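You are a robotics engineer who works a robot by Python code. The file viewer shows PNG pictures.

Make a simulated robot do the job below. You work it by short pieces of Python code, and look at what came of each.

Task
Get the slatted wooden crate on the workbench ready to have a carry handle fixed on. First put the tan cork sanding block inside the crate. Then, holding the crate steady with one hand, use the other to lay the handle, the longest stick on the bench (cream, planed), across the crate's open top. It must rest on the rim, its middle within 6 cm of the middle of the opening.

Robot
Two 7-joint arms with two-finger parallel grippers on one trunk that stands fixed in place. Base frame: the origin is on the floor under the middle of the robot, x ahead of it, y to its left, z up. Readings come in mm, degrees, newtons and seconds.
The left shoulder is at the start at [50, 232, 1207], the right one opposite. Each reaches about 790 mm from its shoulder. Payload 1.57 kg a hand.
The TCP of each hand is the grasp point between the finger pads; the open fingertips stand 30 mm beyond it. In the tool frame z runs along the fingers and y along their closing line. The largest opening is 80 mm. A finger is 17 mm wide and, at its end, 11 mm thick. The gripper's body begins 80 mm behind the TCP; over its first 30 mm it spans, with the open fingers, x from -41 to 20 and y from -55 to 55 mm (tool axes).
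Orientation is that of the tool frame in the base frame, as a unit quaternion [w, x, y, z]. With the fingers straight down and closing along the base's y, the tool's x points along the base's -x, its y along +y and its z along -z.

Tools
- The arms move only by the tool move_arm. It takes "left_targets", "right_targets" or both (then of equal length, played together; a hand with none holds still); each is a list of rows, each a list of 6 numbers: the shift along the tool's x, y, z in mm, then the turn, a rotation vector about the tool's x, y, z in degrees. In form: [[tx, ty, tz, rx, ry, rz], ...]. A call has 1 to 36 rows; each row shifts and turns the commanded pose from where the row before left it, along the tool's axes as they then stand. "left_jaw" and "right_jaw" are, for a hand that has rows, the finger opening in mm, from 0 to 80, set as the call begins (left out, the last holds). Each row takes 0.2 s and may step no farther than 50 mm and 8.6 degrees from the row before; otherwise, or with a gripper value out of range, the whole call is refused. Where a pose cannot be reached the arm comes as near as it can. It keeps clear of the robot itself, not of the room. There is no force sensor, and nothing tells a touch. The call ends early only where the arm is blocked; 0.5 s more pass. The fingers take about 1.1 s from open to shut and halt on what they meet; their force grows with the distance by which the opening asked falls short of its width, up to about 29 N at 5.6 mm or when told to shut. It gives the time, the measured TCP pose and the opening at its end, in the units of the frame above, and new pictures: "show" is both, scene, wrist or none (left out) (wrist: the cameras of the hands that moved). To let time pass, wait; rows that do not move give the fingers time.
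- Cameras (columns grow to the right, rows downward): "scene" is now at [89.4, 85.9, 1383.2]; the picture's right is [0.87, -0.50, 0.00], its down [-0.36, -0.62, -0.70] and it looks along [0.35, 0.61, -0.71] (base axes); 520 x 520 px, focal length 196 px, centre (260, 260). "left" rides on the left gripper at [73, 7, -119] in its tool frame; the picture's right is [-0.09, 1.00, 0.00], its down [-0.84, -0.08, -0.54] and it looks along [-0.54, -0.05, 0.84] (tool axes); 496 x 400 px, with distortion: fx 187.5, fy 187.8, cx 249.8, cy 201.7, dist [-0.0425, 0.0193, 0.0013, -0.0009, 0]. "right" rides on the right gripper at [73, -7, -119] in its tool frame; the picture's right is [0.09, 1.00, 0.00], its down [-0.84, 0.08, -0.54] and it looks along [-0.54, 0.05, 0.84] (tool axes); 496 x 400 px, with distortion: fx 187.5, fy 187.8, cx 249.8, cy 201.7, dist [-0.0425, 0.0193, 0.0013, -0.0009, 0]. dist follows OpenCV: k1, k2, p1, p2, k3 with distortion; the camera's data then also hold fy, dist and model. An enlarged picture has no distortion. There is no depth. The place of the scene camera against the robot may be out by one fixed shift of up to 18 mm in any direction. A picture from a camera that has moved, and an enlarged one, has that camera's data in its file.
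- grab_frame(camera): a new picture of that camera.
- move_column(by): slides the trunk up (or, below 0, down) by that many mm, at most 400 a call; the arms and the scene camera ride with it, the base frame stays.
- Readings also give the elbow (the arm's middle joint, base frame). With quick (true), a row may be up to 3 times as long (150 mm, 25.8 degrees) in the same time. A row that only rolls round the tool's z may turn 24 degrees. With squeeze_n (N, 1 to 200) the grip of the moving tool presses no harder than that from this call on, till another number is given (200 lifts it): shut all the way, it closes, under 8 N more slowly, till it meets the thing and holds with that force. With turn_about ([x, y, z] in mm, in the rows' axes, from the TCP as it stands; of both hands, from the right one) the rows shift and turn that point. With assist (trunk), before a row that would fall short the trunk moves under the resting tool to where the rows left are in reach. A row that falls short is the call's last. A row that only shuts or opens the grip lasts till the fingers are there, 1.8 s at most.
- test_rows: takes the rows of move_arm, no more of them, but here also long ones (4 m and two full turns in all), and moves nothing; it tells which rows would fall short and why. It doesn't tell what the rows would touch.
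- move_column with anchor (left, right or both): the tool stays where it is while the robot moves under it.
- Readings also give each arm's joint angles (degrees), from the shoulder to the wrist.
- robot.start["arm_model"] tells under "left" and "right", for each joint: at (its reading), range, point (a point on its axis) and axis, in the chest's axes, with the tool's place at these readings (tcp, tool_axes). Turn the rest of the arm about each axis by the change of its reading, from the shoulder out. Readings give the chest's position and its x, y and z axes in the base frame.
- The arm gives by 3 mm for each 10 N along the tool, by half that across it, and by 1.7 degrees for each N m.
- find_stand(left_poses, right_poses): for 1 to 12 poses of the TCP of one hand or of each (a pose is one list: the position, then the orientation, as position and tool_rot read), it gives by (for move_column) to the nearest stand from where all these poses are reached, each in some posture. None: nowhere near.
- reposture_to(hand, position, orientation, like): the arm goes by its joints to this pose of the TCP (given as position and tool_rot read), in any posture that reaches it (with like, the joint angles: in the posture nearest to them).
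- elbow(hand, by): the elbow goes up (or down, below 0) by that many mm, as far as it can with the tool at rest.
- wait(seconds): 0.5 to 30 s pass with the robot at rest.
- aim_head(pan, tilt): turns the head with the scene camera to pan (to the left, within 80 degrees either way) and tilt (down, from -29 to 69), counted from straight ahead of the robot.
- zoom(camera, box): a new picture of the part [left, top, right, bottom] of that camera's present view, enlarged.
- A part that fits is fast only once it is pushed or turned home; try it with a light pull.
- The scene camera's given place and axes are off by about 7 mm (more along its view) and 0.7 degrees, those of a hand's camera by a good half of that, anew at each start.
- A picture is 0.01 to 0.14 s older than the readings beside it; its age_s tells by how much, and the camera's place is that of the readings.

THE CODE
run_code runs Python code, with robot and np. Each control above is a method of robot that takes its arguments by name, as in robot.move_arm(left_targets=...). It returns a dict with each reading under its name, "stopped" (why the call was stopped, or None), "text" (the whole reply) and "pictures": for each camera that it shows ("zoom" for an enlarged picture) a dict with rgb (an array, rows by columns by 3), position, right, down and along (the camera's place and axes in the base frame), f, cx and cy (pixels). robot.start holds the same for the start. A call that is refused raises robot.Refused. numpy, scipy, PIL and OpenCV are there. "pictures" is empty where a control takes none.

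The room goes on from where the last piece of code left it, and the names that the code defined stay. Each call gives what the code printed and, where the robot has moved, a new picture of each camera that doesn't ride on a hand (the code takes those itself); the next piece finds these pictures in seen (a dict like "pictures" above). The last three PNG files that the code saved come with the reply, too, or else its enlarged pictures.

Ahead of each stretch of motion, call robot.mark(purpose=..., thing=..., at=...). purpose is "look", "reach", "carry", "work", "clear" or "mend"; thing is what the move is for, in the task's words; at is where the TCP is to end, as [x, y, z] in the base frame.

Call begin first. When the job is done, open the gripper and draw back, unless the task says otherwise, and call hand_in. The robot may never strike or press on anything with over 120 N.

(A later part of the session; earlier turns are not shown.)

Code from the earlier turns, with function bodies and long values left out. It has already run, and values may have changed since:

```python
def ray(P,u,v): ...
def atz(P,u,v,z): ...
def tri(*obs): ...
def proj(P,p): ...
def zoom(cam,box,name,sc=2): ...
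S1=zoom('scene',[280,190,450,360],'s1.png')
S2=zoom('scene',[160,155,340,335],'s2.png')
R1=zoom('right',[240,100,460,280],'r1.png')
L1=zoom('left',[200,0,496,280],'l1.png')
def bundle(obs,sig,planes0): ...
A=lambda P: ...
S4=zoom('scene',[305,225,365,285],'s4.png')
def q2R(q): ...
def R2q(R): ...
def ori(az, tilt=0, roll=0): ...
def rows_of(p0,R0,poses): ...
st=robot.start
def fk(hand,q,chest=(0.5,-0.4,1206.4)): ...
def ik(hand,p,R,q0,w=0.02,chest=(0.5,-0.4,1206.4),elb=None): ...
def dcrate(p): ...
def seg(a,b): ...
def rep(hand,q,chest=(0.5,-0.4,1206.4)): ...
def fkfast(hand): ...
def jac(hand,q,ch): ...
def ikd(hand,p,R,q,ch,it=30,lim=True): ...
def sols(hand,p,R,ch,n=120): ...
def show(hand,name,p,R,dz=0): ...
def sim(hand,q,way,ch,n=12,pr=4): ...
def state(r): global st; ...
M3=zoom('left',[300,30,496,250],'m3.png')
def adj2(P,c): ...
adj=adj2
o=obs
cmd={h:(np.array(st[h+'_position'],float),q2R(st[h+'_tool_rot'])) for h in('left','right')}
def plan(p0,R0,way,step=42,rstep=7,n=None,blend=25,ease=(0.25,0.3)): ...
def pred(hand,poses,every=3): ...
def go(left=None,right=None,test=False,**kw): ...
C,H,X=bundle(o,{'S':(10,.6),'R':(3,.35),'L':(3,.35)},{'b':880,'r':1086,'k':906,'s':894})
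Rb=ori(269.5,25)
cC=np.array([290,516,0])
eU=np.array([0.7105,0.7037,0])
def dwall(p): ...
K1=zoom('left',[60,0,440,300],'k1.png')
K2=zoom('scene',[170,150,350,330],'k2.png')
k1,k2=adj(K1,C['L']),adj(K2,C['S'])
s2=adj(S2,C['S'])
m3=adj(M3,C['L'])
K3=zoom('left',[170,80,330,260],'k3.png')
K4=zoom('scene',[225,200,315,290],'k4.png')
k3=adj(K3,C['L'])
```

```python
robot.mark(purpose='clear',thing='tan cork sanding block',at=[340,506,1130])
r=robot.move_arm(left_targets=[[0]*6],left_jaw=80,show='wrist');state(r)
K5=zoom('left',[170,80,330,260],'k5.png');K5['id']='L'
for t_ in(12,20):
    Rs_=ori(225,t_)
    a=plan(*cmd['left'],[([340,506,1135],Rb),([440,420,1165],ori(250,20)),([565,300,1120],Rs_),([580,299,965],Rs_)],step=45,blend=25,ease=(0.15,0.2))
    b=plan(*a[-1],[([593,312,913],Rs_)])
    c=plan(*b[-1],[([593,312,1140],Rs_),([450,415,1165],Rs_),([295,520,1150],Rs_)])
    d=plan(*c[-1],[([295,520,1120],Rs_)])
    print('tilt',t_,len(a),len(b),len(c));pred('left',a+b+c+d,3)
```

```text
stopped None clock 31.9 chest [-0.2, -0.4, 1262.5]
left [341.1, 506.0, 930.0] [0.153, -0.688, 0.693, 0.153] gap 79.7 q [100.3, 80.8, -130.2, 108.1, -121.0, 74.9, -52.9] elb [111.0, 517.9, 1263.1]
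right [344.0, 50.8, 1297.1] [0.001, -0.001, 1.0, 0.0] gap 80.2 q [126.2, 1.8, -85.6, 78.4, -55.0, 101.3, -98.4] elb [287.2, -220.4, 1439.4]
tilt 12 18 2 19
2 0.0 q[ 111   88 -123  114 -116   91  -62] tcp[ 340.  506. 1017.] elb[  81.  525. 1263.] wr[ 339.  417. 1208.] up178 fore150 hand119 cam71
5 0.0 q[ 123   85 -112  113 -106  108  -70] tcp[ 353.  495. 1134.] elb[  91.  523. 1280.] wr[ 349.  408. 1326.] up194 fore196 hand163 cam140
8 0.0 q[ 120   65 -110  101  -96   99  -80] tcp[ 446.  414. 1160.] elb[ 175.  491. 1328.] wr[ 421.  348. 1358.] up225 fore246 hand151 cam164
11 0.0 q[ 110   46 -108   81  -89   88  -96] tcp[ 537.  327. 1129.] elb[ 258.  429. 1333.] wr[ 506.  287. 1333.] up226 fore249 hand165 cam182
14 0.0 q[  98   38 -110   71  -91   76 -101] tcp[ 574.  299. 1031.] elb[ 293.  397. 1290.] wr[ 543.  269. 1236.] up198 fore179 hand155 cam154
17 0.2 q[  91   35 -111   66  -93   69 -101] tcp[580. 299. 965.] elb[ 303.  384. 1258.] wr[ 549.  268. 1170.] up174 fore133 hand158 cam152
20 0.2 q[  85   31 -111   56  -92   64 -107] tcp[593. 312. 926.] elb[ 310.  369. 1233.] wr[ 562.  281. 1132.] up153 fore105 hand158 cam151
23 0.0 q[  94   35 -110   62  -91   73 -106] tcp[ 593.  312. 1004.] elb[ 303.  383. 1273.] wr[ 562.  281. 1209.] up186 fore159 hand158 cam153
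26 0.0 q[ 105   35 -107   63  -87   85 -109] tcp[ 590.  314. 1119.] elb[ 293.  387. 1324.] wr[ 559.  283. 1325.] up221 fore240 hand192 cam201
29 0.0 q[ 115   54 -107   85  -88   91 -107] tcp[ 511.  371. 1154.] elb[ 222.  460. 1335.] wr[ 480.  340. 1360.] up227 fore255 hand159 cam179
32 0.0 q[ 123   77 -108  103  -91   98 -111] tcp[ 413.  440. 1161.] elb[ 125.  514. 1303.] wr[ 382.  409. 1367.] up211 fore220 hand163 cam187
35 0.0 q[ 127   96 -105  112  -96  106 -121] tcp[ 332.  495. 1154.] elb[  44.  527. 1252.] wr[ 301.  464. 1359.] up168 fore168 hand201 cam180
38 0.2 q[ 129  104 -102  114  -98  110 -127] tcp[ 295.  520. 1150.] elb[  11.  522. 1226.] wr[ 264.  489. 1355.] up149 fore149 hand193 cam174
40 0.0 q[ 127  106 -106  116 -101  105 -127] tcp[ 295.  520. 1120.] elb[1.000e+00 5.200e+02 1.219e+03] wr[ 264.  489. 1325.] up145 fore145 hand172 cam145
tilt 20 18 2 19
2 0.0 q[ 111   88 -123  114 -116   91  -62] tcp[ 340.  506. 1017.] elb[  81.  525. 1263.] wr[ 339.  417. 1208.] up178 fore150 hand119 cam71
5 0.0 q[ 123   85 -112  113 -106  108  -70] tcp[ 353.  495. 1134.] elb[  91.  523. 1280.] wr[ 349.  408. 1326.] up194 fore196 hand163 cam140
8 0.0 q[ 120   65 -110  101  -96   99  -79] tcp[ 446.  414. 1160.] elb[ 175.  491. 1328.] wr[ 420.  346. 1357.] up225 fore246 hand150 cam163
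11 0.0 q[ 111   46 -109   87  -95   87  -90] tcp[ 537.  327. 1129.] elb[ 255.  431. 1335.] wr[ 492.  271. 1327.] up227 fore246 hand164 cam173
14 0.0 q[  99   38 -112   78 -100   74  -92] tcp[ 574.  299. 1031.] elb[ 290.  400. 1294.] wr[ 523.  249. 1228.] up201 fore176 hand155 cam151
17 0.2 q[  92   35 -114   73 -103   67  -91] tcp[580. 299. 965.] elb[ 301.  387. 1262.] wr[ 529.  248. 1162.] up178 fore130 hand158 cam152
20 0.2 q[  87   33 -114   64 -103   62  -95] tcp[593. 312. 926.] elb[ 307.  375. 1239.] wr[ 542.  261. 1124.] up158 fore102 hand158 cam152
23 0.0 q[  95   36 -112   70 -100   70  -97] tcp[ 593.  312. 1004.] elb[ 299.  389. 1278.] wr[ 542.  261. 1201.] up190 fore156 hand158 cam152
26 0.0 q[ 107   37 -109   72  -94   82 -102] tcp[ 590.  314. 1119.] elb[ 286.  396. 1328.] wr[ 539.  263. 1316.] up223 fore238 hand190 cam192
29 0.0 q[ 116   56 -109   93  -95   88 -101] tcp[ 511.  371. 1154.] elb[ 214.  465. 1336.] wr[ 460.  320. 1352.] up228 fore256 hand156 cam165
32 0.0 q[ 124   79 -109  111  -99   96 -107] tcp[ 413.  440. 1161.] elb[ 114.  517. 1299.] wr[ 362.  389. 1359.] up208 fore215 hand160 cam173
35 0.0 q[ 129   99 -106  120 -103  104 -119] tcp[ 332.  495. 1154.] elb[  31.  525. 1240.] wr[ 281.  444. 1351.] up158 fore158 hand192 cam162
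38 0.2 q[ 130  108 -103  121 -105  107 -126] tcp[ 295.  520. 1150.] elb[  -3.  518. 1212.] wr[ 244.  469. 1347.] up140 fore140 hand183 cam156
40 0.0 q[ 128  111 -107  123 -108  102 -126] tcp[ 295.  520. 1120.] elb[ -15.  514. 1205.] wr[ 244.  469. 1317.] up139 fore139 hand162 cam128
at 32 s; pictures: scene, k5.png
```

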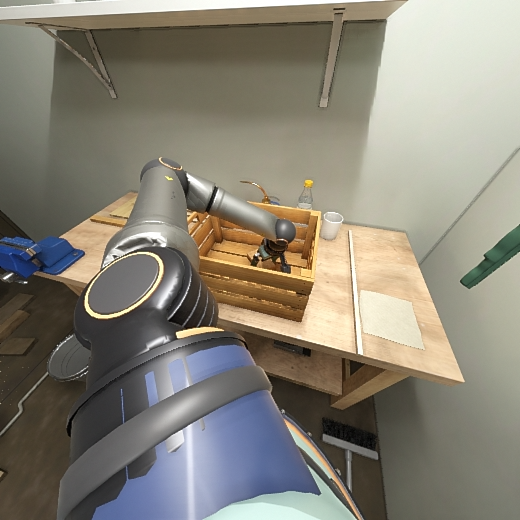

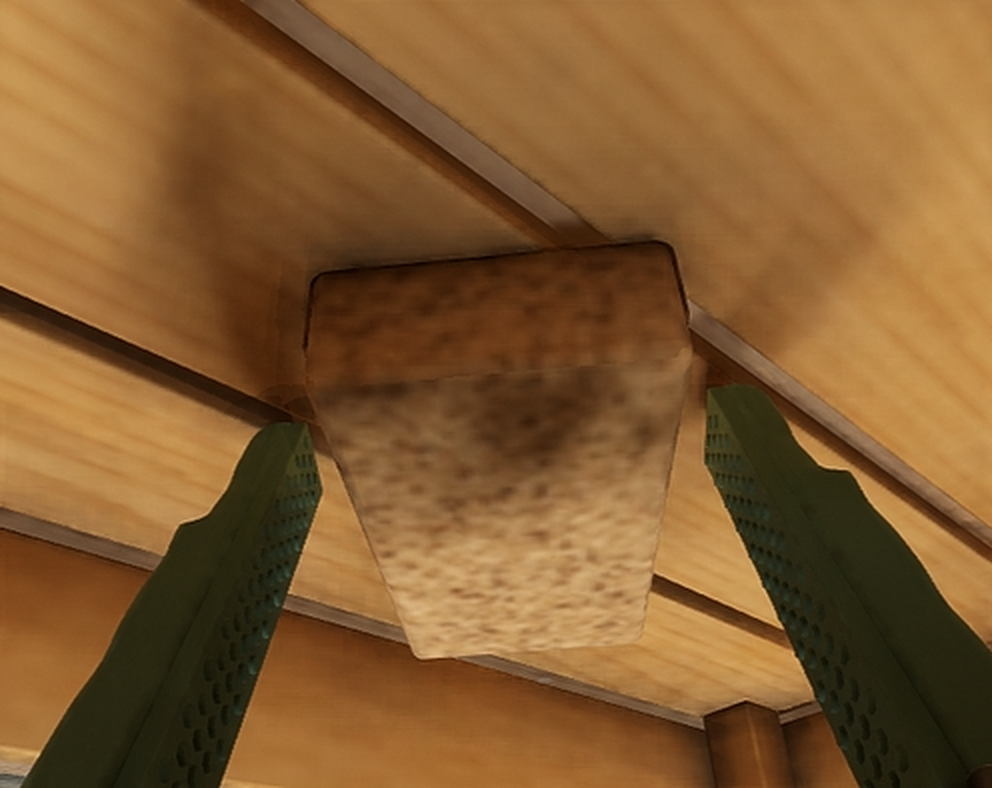

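```python
Rs_=ori(225,15)
a=plan(*cmd['left'],[([340,506,1145],Rb),([440,420,1172],ori(250,20)),([565,305,1135],Rs_),([583,302,962],Rs_)],step=45,blend=22,ease=(0.15,0.2))
hp=[[x,y,z] for x in(-9,9) for y in(-52,52) for z in(30,-20)]+[[x,y,-80] for x in(-41,20) for y in(-55,55)]+[[x,y,z] for x in(55,100) for y in(-15,30) for z in(-100,-140)]
print([round(min(dwall(p+R.apply(h)) for h in hp)) for p,R in a])
if min(min(dwall(p+R.apply(h)) for h in hp) for p,R in a)>25:
    robot.mark(purpose='reach',thing='the handle (longest cream stick)',at=[594,313,913])
    r=go(left=a,show='wrist')
    T1=zoom('left',[130,0,370,270],'t1.png');T1['id']='L'
    T2=zoom('left',[200,110,300,220],'t2.png');T2['id']='L'
```

```text
[32, 32, 33, 47, 58, 63, 71, 50, 51, 58, 38, 47, 77, 93, 97, 99, 100, 102, 103]
stopped None clock 36.1 chest [-0.1, 1.2, 1260.2]
left [583.8, 301.8, 960.3] [0.12, -0.381, 0.915, 0.05] gap 79.7 q [88.2, 35.3, -107.1, 67.1, -99.6, 69.8, -98.7] elb [301.1, 388.2, 1245.4]
right [344.1, 50.7, 1297.0] [0.001, -0.001, 1.0, 0.0] gap 80.2 q [126.4, 1.7, -85.5, 77.9, -54.9, 101.6, -98.5] elb [283.6, -222.1, 1431.6]
left err [ 0.8 -0.2 -1.7] [-0.1  0.1 -0.2]
at 36 s; pictures: scene, t1.png, t2.png
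```

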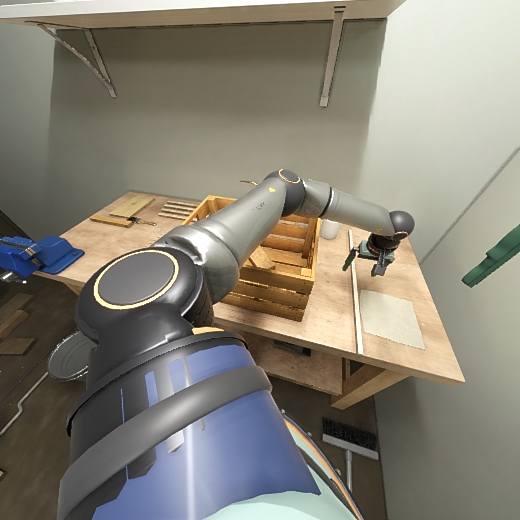

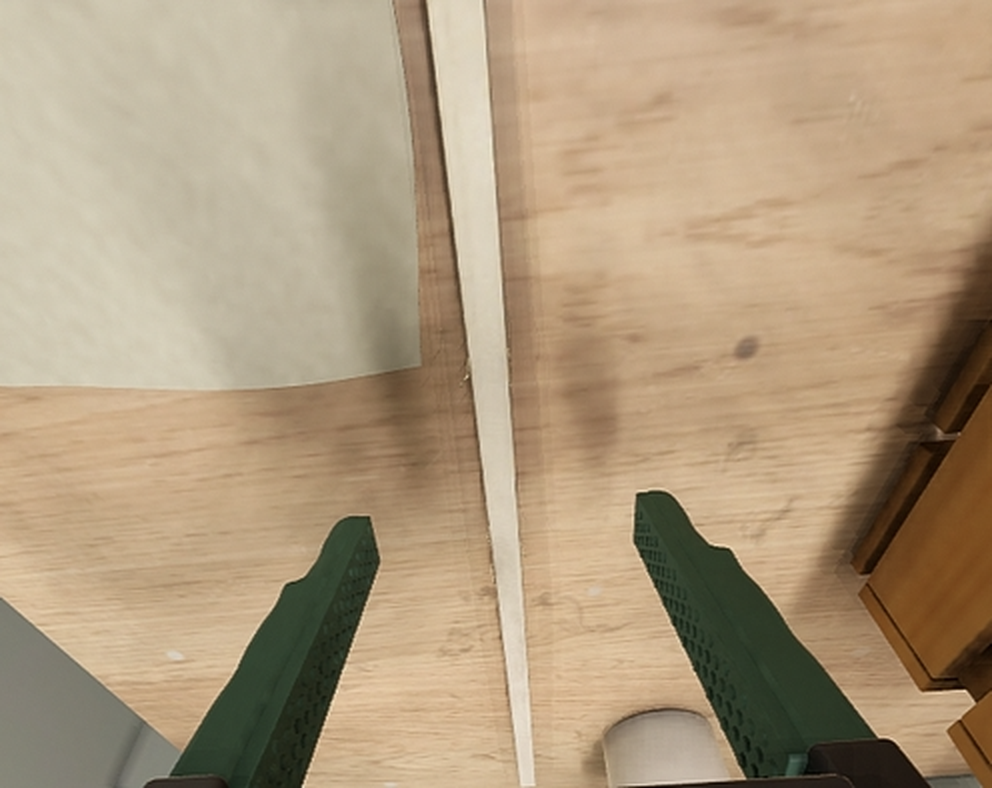

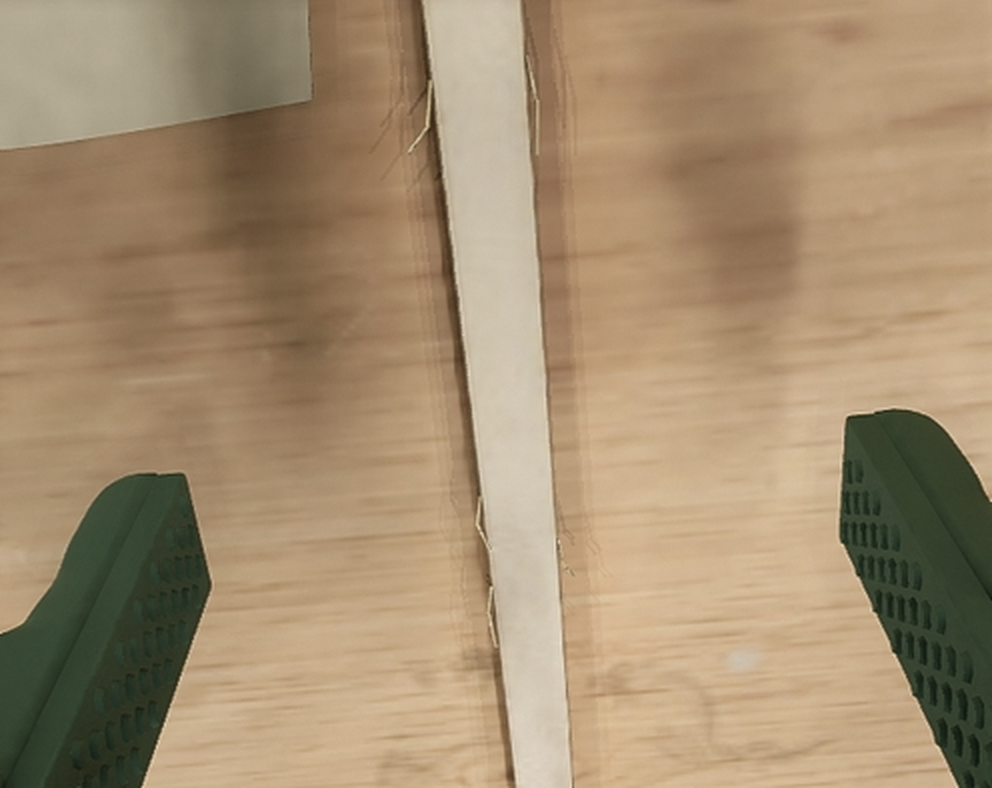

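```python
t1,t2=adj(T1,C['L']),adj(T2,C['L'])
o['knot'][1].append((T1,746,347));o['spot4'][1].append((T2,743,659));o['spot3'][1].append((T1,175,656));o['paper_fl'][1].append((T2,312,99))
import io,contextlib
with contextlib.redirect_stdout(io.StringIO()): C,H,X=bundle(o,{'S':(10,.6),'R':(3,.35),'L':(3,.35)},{'b':880,'r':1086,'k':906,'s':894})
print(C,H);print({k:X[k].round(1) for k in X if k[:5] in('stick','crate','post_','knot','spot4')})
t1,t2=adj(T1,C['L']),adj(T2,C['L'])
for z in(892,895):
    P_=[atz(t1,*uv,z) for uv in[(426,0),(485,0),(517,780),(533,780)]]+[atz(t2,*uv,z) for uv in[(461,300),(541,300)]]
    print(z,[(round((p[0]+p[1])*.7071,1),round((p[1]-p[0])*.7071,1)) for p in P_])
sn,sf=X['stick_near_top'],X['stick_far_top'];mid=(sn+sf)/2;print(mid,(mid[0]+mid[1])*.7071,(mid[1]-mid[0])*.7071,np.linalg.norm(sf-sn))
s1=adj(S1,C['S']);print('near end face',[atz(s1,*uv,H['s']).round(1) for uv in[(529,953),(560,959)]],[proj(s1,np.r_[atz(s1,529,953,H['s'])[:2],H['s']-h]).round() for h in(10,12,15)])
T3=zoom('scene',[340,330,380,370],'t3.png');T3['id']='S'
```

```text
{'S': array([-7.27645817e+00, -1.88004829e+00,  1.08086394e+01, -1.78157841e-01,
       -6.25194209e-02, -1.04727604e-02]), 'R': array([-1.04881252, -3.5010881 , -2.10723965,  0.20227945,  0.08404508,
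        0.05755148]), 'L': array([-1.03550915, -0.41518391, -2.55129175, -0.13868125,  0.05148819,
        0.20352178])} {'b': np.float64(879.6562343303008), 'r': np.float64(1086.9873840413088), 'k': np.float64(906.9612821815624), 's': np.float64(894.8302992407793)}
{'knot': array([508.1, 348.4, 879.5]), 'crate_bot_near_right': array([325.4, 271.5, 893.9]), 'crate_top_near_right': array([ 325.2,  271. , 1086.9]), 'crate_top_far_right': array([ 535.4,  478.8, 1086.7]), 'crate_top_far_left': array([ 254.8,  761.3, 1087. ]), 'post_fl_inner_top': array([ 256.3,  719.3, 1087.4]), 'post_fl_inner_bot': array([256.4, 719.1, 893.6]), 'spot4': array([621.8, 399.3, 879.6]), 'stick_near_top': array([403.5, 122.7, 894.8]), 'stick_far_top': array([793.8, 512.1, 894.8])}
892 [(np.float64(519.5), np.float64(-204.5)), (np.float64(520.5), np.float64(-192.3)), (np.float64(917.1), np.float64(-207.7)), (np.float64(918.9), np.float64(-195.7)), (np.float64(626.4), np.float64(-204.3)), (np.float64(627.6), np.float64(-192.9))]
895 [(np.float64(519.5), np.float64(-204.3)), (np.float64(520.5), np.float64(-192.4)), (np.float64(909.9), np.float64(-207.5)), (np.float64(911.7), np.float64(-195.6)), (np.float64(624.5), np.float64(-204.1)), (np.float64(625.6), np.float64(-193.0))]
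[598.66247791 317.37606788 894.83029924] 647.7308557311193 -198.89762053081412 551.344903931932
near end face [array([399.4, 126.6, 894.8]), array([408.1, 119. , 894.8])] [array([519., 963.]), array([517., 964.]), array([514., 967.])]
at 36 s; pictures: t3.png
```

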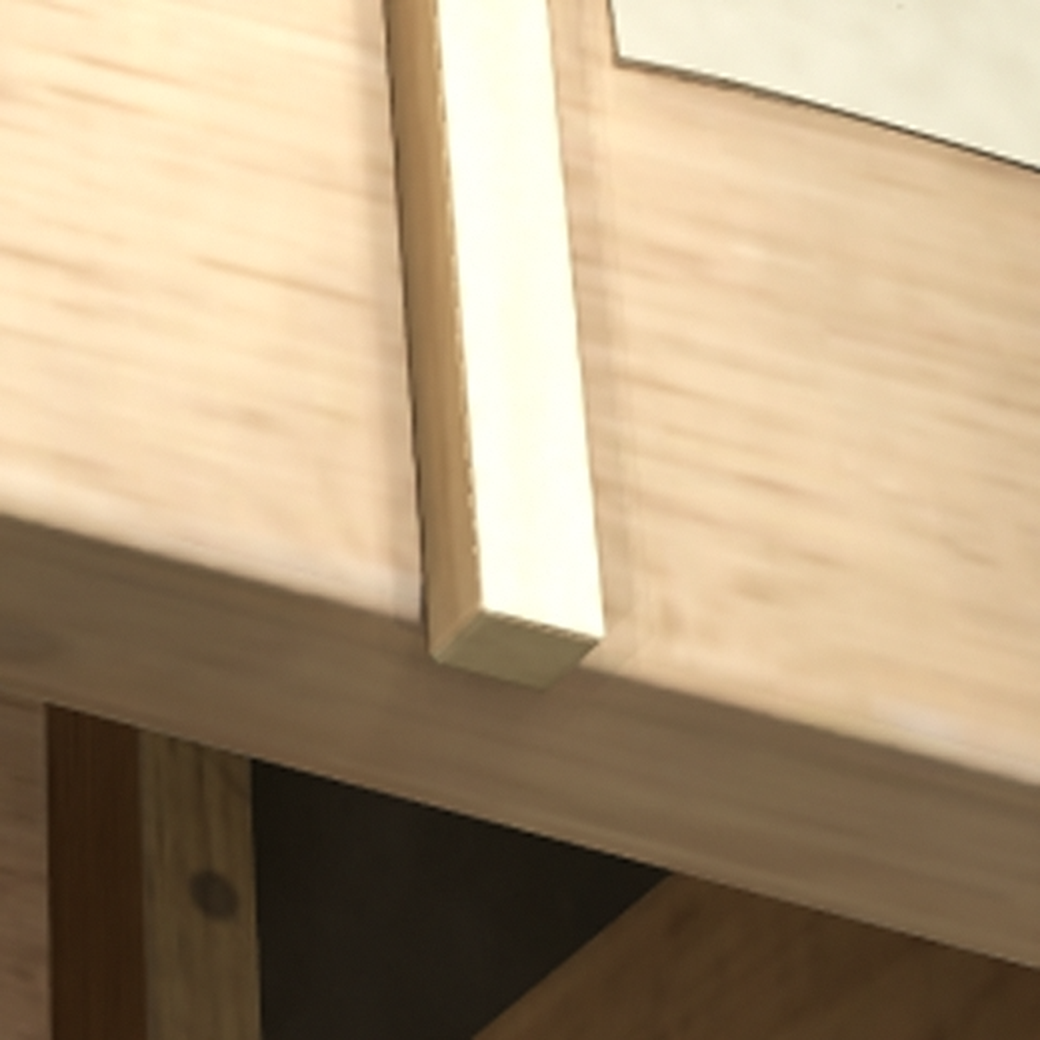

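```python
robot.mark(purpose='reach',thing='the handle (longest cream stick)',at=[594,312,913])
r=go(left=plan(*cmd['left'],[([593.5,312,914],Rs_)],n=4,ease=(0.2,0.5)),left_jaw=42)
T4=zoom('left',[180,90,320,250],'t4.png');T4['id']='L'
t4=adj(T4,C['L']);print([proj(t4,[ (s_+199.2)*.7071,(s_-199.2)*.7071,893]).round() for s_ in(600,648,750)])
```

```text
stopped None clock 37.5 chest [-0.3, -1.2, 1266.5]
left [592.1, 311.0, 911.4] [0.122, -0.379, 0.916, 0.05] gap 41.7 q [81.6, 31.7, -107.4, 57.8, -100.3, 63.6, -102.4] elb [307.0, 372.8, 1223.6]
right [344.1, 50.7, 1297.0] [0.001, -0.001, 1.0, 0.0] gap 80.2 q [125.9, 2.0, -85.8, 79.0, -55.2, 100.8, -98.1] elb [287.7, -221.7, 1437.8]
left err [-1.4 -1.  -2.6] [ 0.1 -0.2  0. ]
[array([468., 249.]), array([498., 495.]), array([533., 773.])]
at 37 s; pictures: scene, t4.png
```

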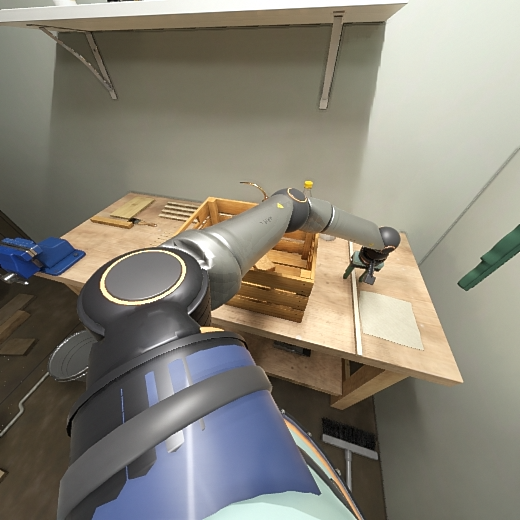

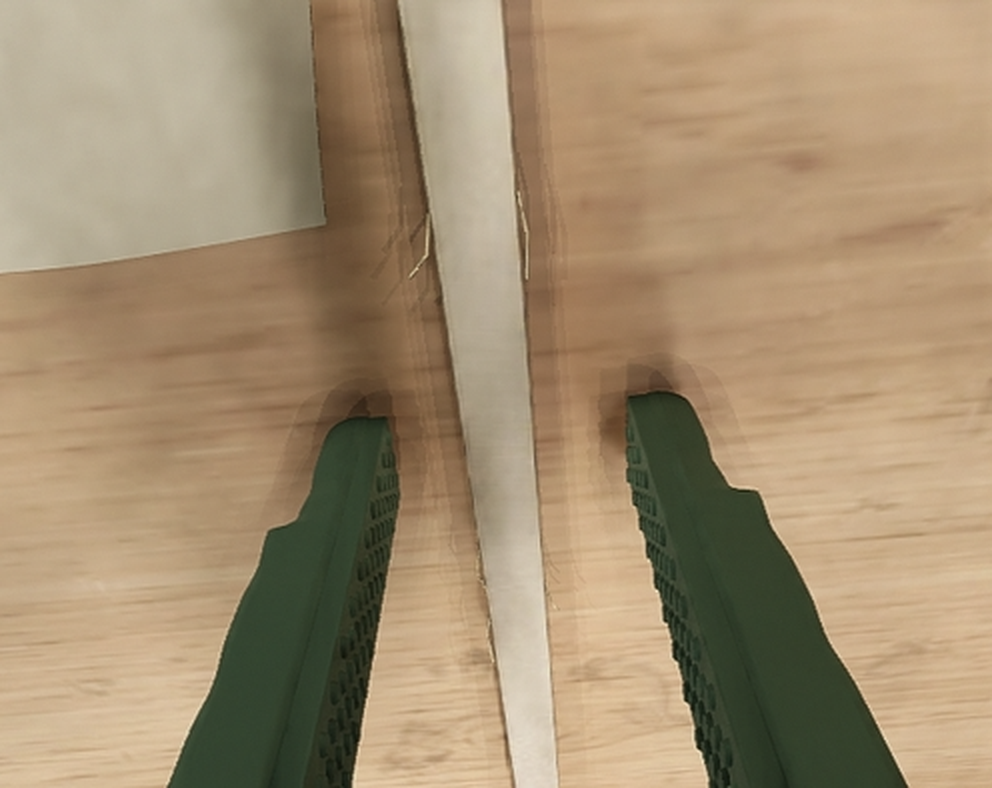

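```python
r=robot.move_arm(left_targets=[[0]*6],left_jaw=0,squeeze_n=200);state(r)
T5=zoom('left',[180,90,320,250],'t5.png');T5['id']='L'
# right-hand hold on the crate's right end wall
cNR=np.array([325.0,270.5,0]);cFR=np.array([535.4,478.8,0]);eW=(cFR-cNR)/np.linalg.norm(cFR-cNR);nW=np.array([-eW[1],eW[0],0]);print(eW,np.degrees(np.arctan2(eW[1],eW[0])))
s4=adj(S4,C['S']);print('end wall top edges',[(round((atz(s4,*uv,1087)-cNR)@eW,1),round((atz(s4,*uv,1087)-cNR)@nW,1)) for uv in[(190,622),(260,634),(256,693),(312,0),(243,0),(196,482),(8,452)]])
r1=adj(R1,C['R']);print([(round((atz(r1,*uv,1087)-cNR)@eW,1),round((atz(r1,*uv,1087)-cNR)@nW,1)) for uv in[(717,211),(722,232),(750,218),(769,266),(847,224),(888,668),(908,664)]])
for along,tl in[(75,30),(75,40),(75,50),(90,45)]:
    for az in(224.7,44.7):
        Rh=ori(az,tl if az>180 else -tl);p=cNR+eW*along+nW*5+[0,0,1072]
        q,e=ikd('right',p,Rh,st['right_joint angles'],np.array(st['chest position']),it=80);print(along,tl,az,round(e,1),rep('right',q,np.array(st['chest position'])))
```

```text
stopped None clock 38.2 chest [-0.3, -1.1, 1266.5]
left [592.6, 311.2, 911.6] [0.122, -0.379, 0.916, 0.05] gap 11.0 q [81.6, 31.7, -107.4, 57.7, -100.4, 63.6, -102.4] elb [307.0, 372.8, 1223.6]
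right [344.0, 50.8, 1297.0] [0.001, -0.001, 1.0, 0.0] gap 80.2 q [125.9, 2.0, -85.8, 79.0, -55.2, 100.8, -98.1] elb [287.7, -221.7, 1437.8]
[0.71064435 0.70355142 0.        ] 44.71263403849874
end wall top edges [(np.float64(9.2), np.float64(7.6)), (np.float64(9.4), np.float64(-0.6)), (np.float64(-0.4), np.float64(-0.7)), (np.float64(140.6), np.float64(-0.2)), (np.float64(137.9), np.float64(9.4)), (np.float64(33.8), np.float64(8.6)), (np.float64(33.1), np.float64(31.6))]
[(np.float64(0.6), np.float64(0.2)), (np.float64(9.1), np.float64(-0.6)), (np.float64(10.1), np.float64(8.0)), (np.float64(32.1), np.float64(8.5)), (np.float64(33.1), np.float64(32.6)), (np.float64(285.3), np.float64(-0.1)), (np.float64(288.4), np.float64(7.9))]
75 30 224.7 60.0 q[ 125  -23 -126   65  -74   41 -101] tcp[ 519.  200. 1160.] elb[ 273. -103. 1409.] wr[ 396.  138. 1318.] up497 fore277 hand217 cam171
75 30 44.7 60.0 q[  57  -23  -60   63 -153   99   51] tcp[ 446.  161. 1005.] elb[ 277. -102. 1132.] wr[ 387.  151. 1206.] up377 fore180 hand147 cam191
75 40 224.7 60.0 q[ 110  -23 -115   71 -104   54  -93] tcp[ 471.  215. 1087.] elb[ 300. -101. 1350.] wr[ 347.  161. 1247.] up456 fore197 hand138 cam109
75 40 44.7 60.0 q[  44  -23  -67   82 -164   86   43] tcp[ 368.  246. 1019.] elb[ 239. -101. 1083.] wr[ 283.  159. 1191.] up380 fore158 hand57 cam98
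75 50 224.7 60.0 q[  90  -23 -104   73 -132   63 -100] tcp[ 435.  254. 1049.] elb[ 313. -100. 1261.] wr[ 306.  178. 1196.] up409 fore146 hand77 cam81
75 50 44.7 60.0 q[  56  -23  -81   80 -164   70   54] tcp[ 368.  300. 1052.] elb[ 270. -100. 1123.] wr[ 257.  179. 1183.] up375 fore150 hand23 cam101
90 45 224.7 60.0 q[  17  -23  -59   93 -164   98 -146] tcp[248. 215. 957.] elb[ 137. -102. 1017.] wr[ 252.  125. 1147.] up416 fore173 hand116 cam195
90 45 44.7 60.0 q[  74  -23  -82   66 -146   75   62] tcp[ 459.  251. 1066.] elb[ 303. -100. 1196.] wr[ 336.  183. 1222.] up386 fore162 hand101 cam161
at 38 s; pictures: scene, t5.png
```

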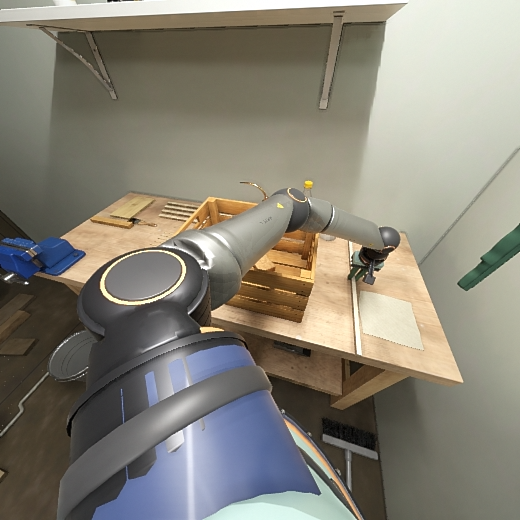

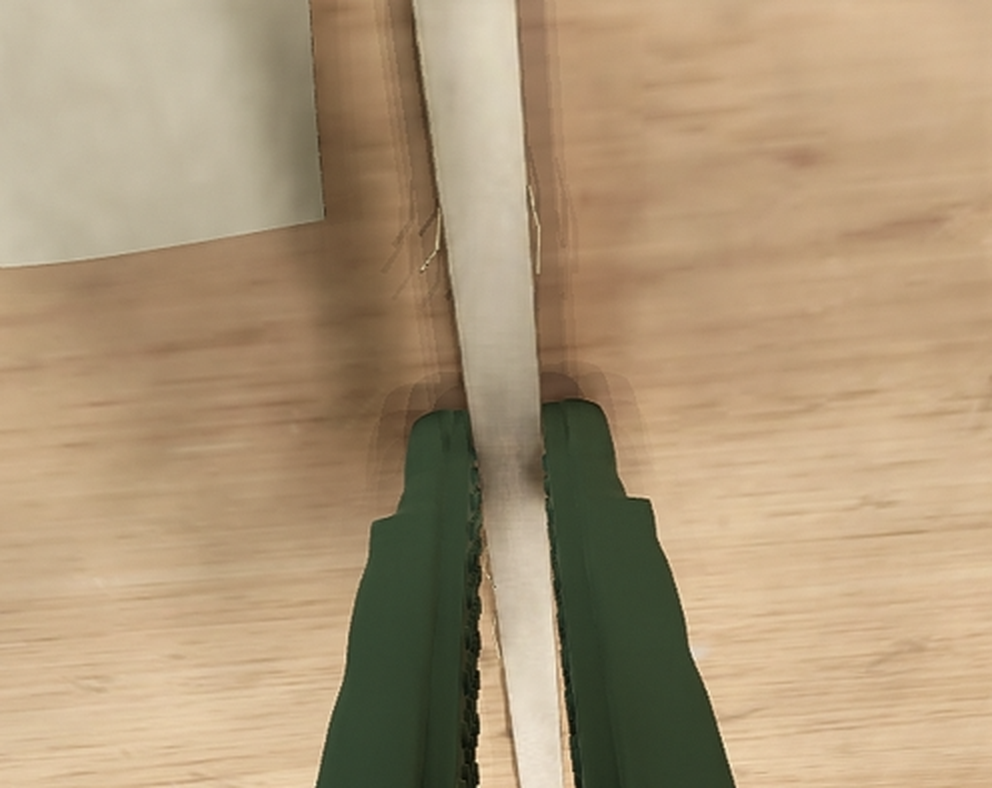

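```python
ch=np.array(st['chest position'])
def hold_pose(kind,tl,az,d):
    # lower edge of the finger passes 3 mm over the post (or the near wall); its low tip corner is d below the rim
    Rh=ori(180+az,tl);t=np.radians(tl);a0,n0=(33,4.2) if kind=='wall' else (9.5,16.2)
    a=a0+(d+3)*np.tan(t);low=cNR+eW*a+nW*n0+[0,0,1087-d]
    return low-Rh.apply([8.5,0,30]),Rh
def margin(p,Rh):
    best=None
    for q0_ in([90,-20,-95,70,-130,60,-100],[70,-20,-90,80,-150,50,-90],[110,-20,-110,75,-100,50,-100],[80,-20,-90,80,40,-50,80]):
        m=None
        for k in range(0,61,5):
            q,e=ikd('right',p+[0,k,0],Rh,q0_,ch,it=60)
            if e>.5:break
            if k==0:qq=q
            m=k;q0_=q
        if m is not None and(best is None or m>best[0]):best=(m,qq)
    return best
for kind in('wall','post'):
  for az in(44.7,50,55):
    for tl in(50,58,65,72):
        p,Rh=hold_pose(kind,tl,az,13);b=margin(p,Rh)
        print(kind,az,tl,p.round(),None if b is None else (b[0],rep('right',b[1],ch)))
```

```text
wall 44.7 50 [ 347.  298. 1100.] None
wall 44.7 58 [ 349.  300. 1097.] (0, 'q[  71  -23  -90   87 -161   72 -110] tcp[ 349.  300. 1097.] elb[ 299. -100. 1182.] wr[ 222.  174. 1208.] up382 fore186 hand62 cam102')
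wall 44.7 65 [ 353.  304. 1094.] (5, 'q[ 78 -23 -99  88  14 -68  84] tcp[ 353.  304. 1094.] elb[ 307. -100. 1209.] wr[ 218.  170. 1183.] up390 fore176 hand52 cam94')
wall 44.7 72 [ 362.  313. 1091.] (5, 'q[  73  -23 -101   85    2  -65   87] tcp[ 362.  313. 1091.] elb[ 300. -100. 1186.] wr[ 220.  173. 1156.] up383 fore159 hand37 cam78')
wall 50 50 [ 348.  297. 1100.] (5, 'q[  94  -23  -98   86 -135   60 -104] tcp[ 348.  297. 1100.] elb[ 313. -100. 1280.] wr[ 244.  173. 1235.] up418 fore195 hand71 cam109')
wall 50 58 [ 350.  299. 1097.] (15, 'q[  92  -22 -102   89 -148   58  -94] tcp[ 350.  299. 1097.] elb[ 315. -105. 1271.] wr[ 236.  162. 1208.] up418 fore186 hand62 cam102')
wall 50 65 [ 355.  303. 1094.] (20, 'q[  82  -20 -101   90   17  -61   85] tcp[ 355.  303. 1094.] elb[ 316. -113. 1227.] wr[ 232.  157. 1183.] up407 fore176 hand52 cam94')
wall 50 72 [ 364.  312. 1091.] (20, 'q[  78  -20 -103   87    5  -59   90] tcp[ 364.  311. 1091.] elb[ 312. -112. 1207.] wr[ 235.  158. 1156.] up400 fore159 hand37 cam78')
wall 55 50 [ 349.  296. 1100.] (15, 'q[  93  -21  -98   87 -133   55 -109] tcp[ 349.  296. 1100.] elb[ 318. -111. 1280.] wr[ 257.  164. 1235.] up428 fore196 hand72 cam108')
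wall 55 58 [ 352.  298. 1097.] (25, 'q[  91  -19 -102   90 -148   53  -99] tcp[ 352.  298. 1097.] elb[ 321. -118. 1269.] wr[ 250.  152. 1208.] up429 fore187 hand62 cam102')
wall 55 65 [ 356.  302. 1094.] (35, 'q[  89  -19 -105   91 -161   52  -91] tcp[ 356.  302. 1094.] elb[ 322. -120. 1255.] wr[ 247.  146. 1183.] up425 fore176 hand52 cam94')
wall 55 72 [ 366.  310. 1091.] (35, 'q[  78  -17 -102   88    4  -52   87] tcp[ 366.  310. 1091.] elb[ 318. -127. 1203.] wr[ 251.  146. 1156.] up414 fore160 hand38 cam79')
post 44.7 50 [ 321.  290. 1100.] None
post 44.7 58 [ 324.  292. 1097.] (0, 'q[  68  -23  -90   92 -164   78 -109] tcp[ 324.  292. 1097.] elb[ 295. -100. 1170.] wr[ 197.  166. 1208.] up380 fore205 hand76 cam125')
post 44.7 65 [ 328.  296. 1094.] (5, 'q[ 76 -23 -99  93  13 -73  85] tcp[ 328.  296. 1094.] elb[ 305. -100. 1201.] wr[ 193.  162. 1183.] up387 fore196 hand67 cam117')
post 44.7 72 [ 337.  305. 1091.] (10, 'q[  72  -23 -101   90    1  -70   88] tcp[ 337.  305. 1091.] elb[ 299. -100. 1182.] wr[ 195.  165. 1156.] up383 fore181 hand53 cam102')
post 50 50 [ 323.  289. 1100.] (5, 'q[  94  -23  -98   91 -136   63 -100] tcp[ 323.  289. 1100.] elb[ 313. -100. 1283.] wr[ 219.  165. 1235.] up419 fore211 hand83 cam131')
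post 50 58 [ 325.  291. 1097.] (15, 'q[  93  -22 -102   94 -149   63  -91] tcp[ 325.  291. 1097.] elb[ 315. -104. 1274.] wr[ 211.  154. 1208.] up418 fore204 hand76 cam125')
post 50 65 [ 330.  295. 1094.] (20, 'q[  82  -21 -102   95   16  -65   88] tcp[ 330.  295. 1094.] elb[ 316. -112. 1227.] wr[ 207.  149. 1183.] up407 fore195 hand67 cam117')
post 50 72 [ 339.  303. 1091.] (25, 'q[  78  -21 -104   92    4  -64   92] tcp[ 339.  303. 1091.] elb[ 312. -112. 1207.] wr[ 210.  150. 1156.] up400 fore180 hand52 cam102')
post 55 50 [ 324.  288. 1100.] (15, 'q[  94  -20  -98   92 -135   59 -104] tcp[ 324.  288. 1100.] elb[ 318. -112. 1282.] wr[ 232.  156. 1235.] up429 fore210 hand82 cam130')
post 55 58 [ 327.  290. 1097.] (30, 'q[  92  -19 -102   95 -149   57  -95] tcp[ 327.  290. 1097.] elb[ 321. -117. 1272.] wr[ 224.  144. 1208.] up430 fore203 hand75 cam124')
post 55 65 [ 331.  294. 1094.] (35, 'q[  89  -19 -105   96 -162   57  -88] tcp[ 331.  293. 1094.] elb[ 322. -119. 1258.] wr[ 222.  138. 1183.] up425 fore194 hand66 cam116')
post 55 72 [ 340.  302. 1091.] (40, 'q[  78  -17 -103   94    3  -57   89] tcp[ 341.  302. 1091.] elb[ 318. -128. 1204.] wr[ 226.  138. 1156.] up414 fore179 hand51 cam101')
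at 38 s; pictures: none, as the robot has not moved
```

```python
def hold_pose(tl,az,d,clr=5):
    Rh=ori(180+az,tl);t=np.radians(tl)
    a=33+(d+clr)*np.tan(t);low=cNR+eW*a+nW*5.0+[0,0,1087-d]
    return low-Rh.apply([8.5,0,30]),Rh
pH,RH=hold_pose(55,50,16);print(pH.round(1),margin(pH,RH))
pPre=pH-eW*38+[0,0,42]
cmd['right']=(np.array(st['right_position'],float),q2R(st['right_tool_rot']))
Lp=plan(*cmd['left'],[([593,312,1150],Rs_),([450,410,1168],Rs_),([288,514,1152],Rs_)],step=42,blend=25,ease=(0.2,0.25))
nR=13;lag=3
Rp=plan(*cmd['right'],[([332,170,1245],ori(208,30)),(pPre,RH)],n=nR,blend=30)
Lp2=Lp+[Lp[-1]]*lag;Rp2=[cmd['right']]*(len(Lp2)-nR)+Rp
print(len(Lp2));rr=np.array(rows_of(*cmd['right'],Rp2));print(np.linalg.norm(rr[:,:3],axis=1).max(),np.linalg.norm(rr[:,3:],axis=1).max())
def dseg(a,b,c,d):
    s=np.linspace(0,1,30)[:,None];A_=a+(b-a)*s;B_=c+(d-c)*s;return np.linalg.norm(A_[:,None]-B_[None],axis=2).min()
ql=np.array(st['left_joint angles']);qr=np.array(st['right_joint angles'])
for i,((pl,Rl),(pr,Rr)) in enumerate(zip(Lp2,Rp2)):
    ql,el=ikd('left',pl,Rl,ql,ch);qr,er=ikd('right',pr,Rr,qr,ch)
    PL=fk('left',ql,ch)[2];PR=fk('right',qr,ch)[2]
    sm=pl+[6,6,-25];sa,sb=sm-276*eU,sm+276*eU
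    segL=[(PL[1],PL[3]),(PL[3],PL[5]),(PL[5],pl),(pl+Rl.apply([0,0,-130]),pl+Rl.apply([90,7,-125]))]
    segR=[(PR[3],PR[5]),(PR[5],pr+Rr.apply([0,0,30])),(pr+Rr.apply([0,0,-130]),pr+Rr.apply([90,-7,-125]))]
    print(i,round(el,1),round(er,1),pl.round(),pr.round(),'stick-right',round(min(dseg(sa,sb,*s_) for s_ in segR)),'arms',round(min(dseg(*a_,*b_) for a_ in segL for b_ in segR)),'stick-wall',round(min(dwall(sa+(sb-sa)*k-[0,0,6]) for k in np.linspace(0,1,40))),ql.round()[[1,5]],qr.round(),PR[3].round())
qr,e=ikd('right',pH,RH,qr,ch);print(e,rep('right',qr,ch))
go(left=Lp2,right=Rp2,test=True)
print(robot.test_rows(right_targets=rows_of(*cmd['right'],Rp+plan(*Rp[-1],[(pH,RH)])))['text'])
```

```text
[ 353.6  303.3 1095.2] (5, array([  91.62399605,  -23.        , -100.72029052,   85.93460389,
       -143.21026904,   57.94555143,  -99.10146088]))
21
33.21613767909565 7.2936209237455545
0 0.0 0.0 [593. 312. 929.] [ 344.   51. 1297.] stick-right 375 arms 298 stick-wall 158 [32. 65.] [126.   2. -86.  78. -55. 101. -98.] [ 287. -221. 1441.]
1 0.0 0.0 [593. 312. 952.] [ 344.   51. 1297.] stick-right 353 arms 296 stick-wall 158 [34. 68.] [126.   2. -86.  78. -55. 101. -98.] [ 287. -221. 1441.]
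2 0.0 0.0 [593. 312. 983.] [ 344.   51. 1297.] stick-right 323 arms 293 stick-wall 158 [35. 71.] [126.   2. -86.  78. -55. 101. -98.] [ 287. -221. 1441.]
3 0.0 0.0 [ 593.  312. 1023.] [ 344.   51. 1297.] stick-right 285 arms 283 stick-wall 158 [36. 75.] [126.   2. -86.  78. -55. 101. -98.] [ 287. -221. 1441.]
4 0.0 0.0 [ 593.  312. 1063.] [ 344.   51. 1297.] stick-right 247 arms 264 stick-wall 158 [37. 80.] [126.   2. -86.  78. -55. 101. -98.] [ 287. -221. 1441.]
5 0.0 0.0 [ 593.  312. 1104.] [ 344.   51. 1297.] stick-right 210 arms 251 stick-wall 158 [37. 84.] [126.   2. -86.  78. -55. 101. -98.] [ 287. -221. 1441.]
6 0.0 0.0 [ 587.  316. 1138.] [ 344.   51. 1297.] stick-right 180 arms 243 stick-wall 152 [38. 88.] [126.   2. -86.  78. -55. 101. -98.] [ 287. -221. 1441.]
7 0.0 0.0 [ 563.  333. 1153.] [ 344.   51. 1297.] stick-right 170 arms 241 stick-wall 127 [43. 90.] [126.   2. -86.  78. -55. 101. -98.] [ 287. -221. 1441.]
8 0.0 0.2 [ 530.  355. 1158.] [ 343.   59. 1294.] stick-right 170 arms 238 stick-wall 92 [51. 92.] [126.   1. -86.  79. -57.  99. -99.] [ 287. -218. 1442.]
9 0.0 0.0 [ 496.  378. 1162.] [ 342.   71. 1288.] stick-right 173 arms 235 stick-wall 61 [59. 93.] [ 126.   -0.  -86.   81.  -59.   97. -100.] [ 286. -212. 1443.]
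10 0.0 0.0 [ 462.  401. 1166.] [ 340.   89. 1280.] stick-right 180 arms 233 stick-wall 48 [66. 95.] [ 127.   -2.  -86.   83.  -63.   93. -101.] [ 284. -204. 1443.]
11 0.0 0.0 [ 428.  424. 1165.] [ 338.  110. 1271.] stick-right 192 arms 232 stick-wall 47 [74. 98.] [ 127.   -4.  -86.   86.  -67.   89. -102.] [ 282. -193. 1444.]
12 0.0 0.0 [ 394.  446. 1162.] [ 336.  132. 1262.] stick-right 210 arms 236 stick-wall 44 [ 82. 100.] [ 127.   -6.  -86.   88.  -72.   84. -102.] [ 280. -183. 1444.]
13 0.0 0.0 [ 360.  467. 1159.] [ 334.  153. 1252.] stick-right 228 arms 224 stick-wall 41 [ 90. 102.] [ 128.   -8.  -87.   90.  -78.   80. -102.] [ 277. -172. 1444.]
14 0.0 0.0 [ 333.  485. 1156.] [ 332.  175. 1237.] stick-right 238 arms 211 stick-wall 38 [ 96. 104.] [ 128.  -10.  -89.   93.  -84.   74. -101.] [ 277. -161. 1441.]
15 0.0 0.0 [ 311.  499. 1154.] [ 331.  198. 1216.] stick-right 239 arms 203 stick-wall 36 [101. 106.] [126. -12. -92.  96. -92.  67. -98.] [ 278. -151. 1434.]
16 0.0 0.1 [ 296.  509. 1153.] [ 329.  222. 1193.] stick-right 233 arms 204 stick-wall 35 [105. 107.] [ 125.  -15.  -96.   98. -102.   61.  -94.] [ 280. -138. 1425.]
17 0.2 0.0 [ 288.  514. 1152.] [ 328.  243. 1171.] stick-right 222 arms 199 stick-wall 34 [107. 107.] [ 123.  -18. -100.   99. -112.   56.  -89.] [ 281. -124. 1414.]
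18 0.2 0.0 [ 288.  514. 1152.] [ 327.  259. 1155.] stick-right 208 arms 191 stick-wall 34 [107. 107.] [ 121.  -20. -103.   98. -121.   53.  -84.] [ 282. -113. 1403.]
19 0.2 0.0 [ 288.  514. 1152.] [ 327.  270. 1143.] stick-right 199 arms 188 stick-wall 34 [107. 107.] [ 119.  -22. -105.   98. -127.   51.  -81.] [ 284. -105. 1393.]
20 0.2 0.0 [ 288.  514. 1152.] [ 327.  277. 1137.] stick-right 194 arms 188 stick-wall 34 [107. 107.] [ 118.  -23. -106.   97. -131.   50.  -80.] [ 285. -101. 1386.]
0.04611686313735136 q[  92  -23 -101   86 -143   58  -99] tcp[ 354.  303. 1095.] elb[ 313. -100. 1270.] wr[ 243.  171. 1216.] up413 fore183 hand60 cam97
TEST every row is in reach
every row is in reach
at 38 s; pictures: scene
```

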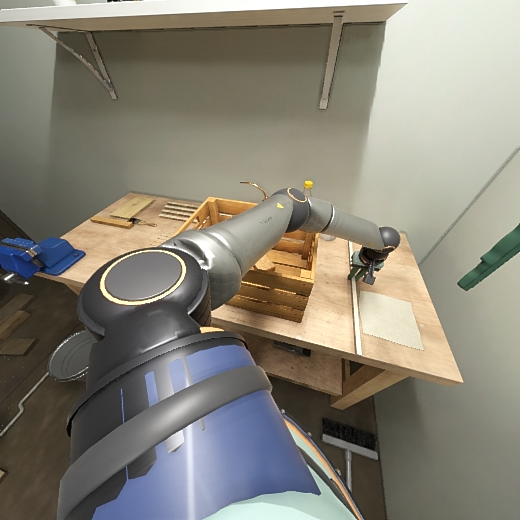

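```python
pH,RH=hold_pose(57,51,16);print(pH.round(1),margin(pH,RH))
pPre=pH-eW*38+[0,0,40]
Rp=plan(*cmd['right'],[([332,170,1245],ori(208,30)),(pPre,RH)],n=nR,blend=30)
Rp2=[cmd['right']]*(len(Lp2)-nR)+Rp
robot.mark(purpose='carry',thing='the handle (longest cream stick); the right hand comes to hold the crate',at=[288,514,1152])
r=go(left=Lp2,right=Rp2,right_jaw=50,show='wrist')
U1=zoom('right',[130,40,370,270],'u1.png');U1['id']='R'
U2=zoom('left',[0,0,496,400],'u2.png');U2['id']='L'
U3=zoom('scene',[150,130,390,370],'u3.png');U3['id']='S'
```

```text
[ 355.   304.1 1094.5] (10, array([  91.57459357,  -22.39175849, -101.98124002,   86.72362418,
       -146.24935694,   56.28623044,  -97.10344997]))
stopped None clock 42.9 chest [-0.2, -1.2, 1266.1]
left [288.3, 513.8, 1152.1] [0.122, -0.379, 0.916, 0.05] gap 11.0 q [120.3, 106.6, -95.0, 119.7, -98.9, 106.8, -125.4] elb [-3.6, 520.1, 1232.6]
right [328.7, 278.6, 1133.5] [0.432, -0.378, 0.793, 0.205] gap 50.0 q [116.0, -22.5, -107.2, 98.2, -136.4, 51.1, -77.9] elb [289.8, -97.7, 1374.7]
left err [ 0.3 -0.2  0.1] [ 0.1 -0.2  0. ]
right err [ 0.7  1.3 -1. ] [ 0.1 -0.1 -0. ]
at 43 s; pictures: scene, u1.png, u2.png, u3.png
```

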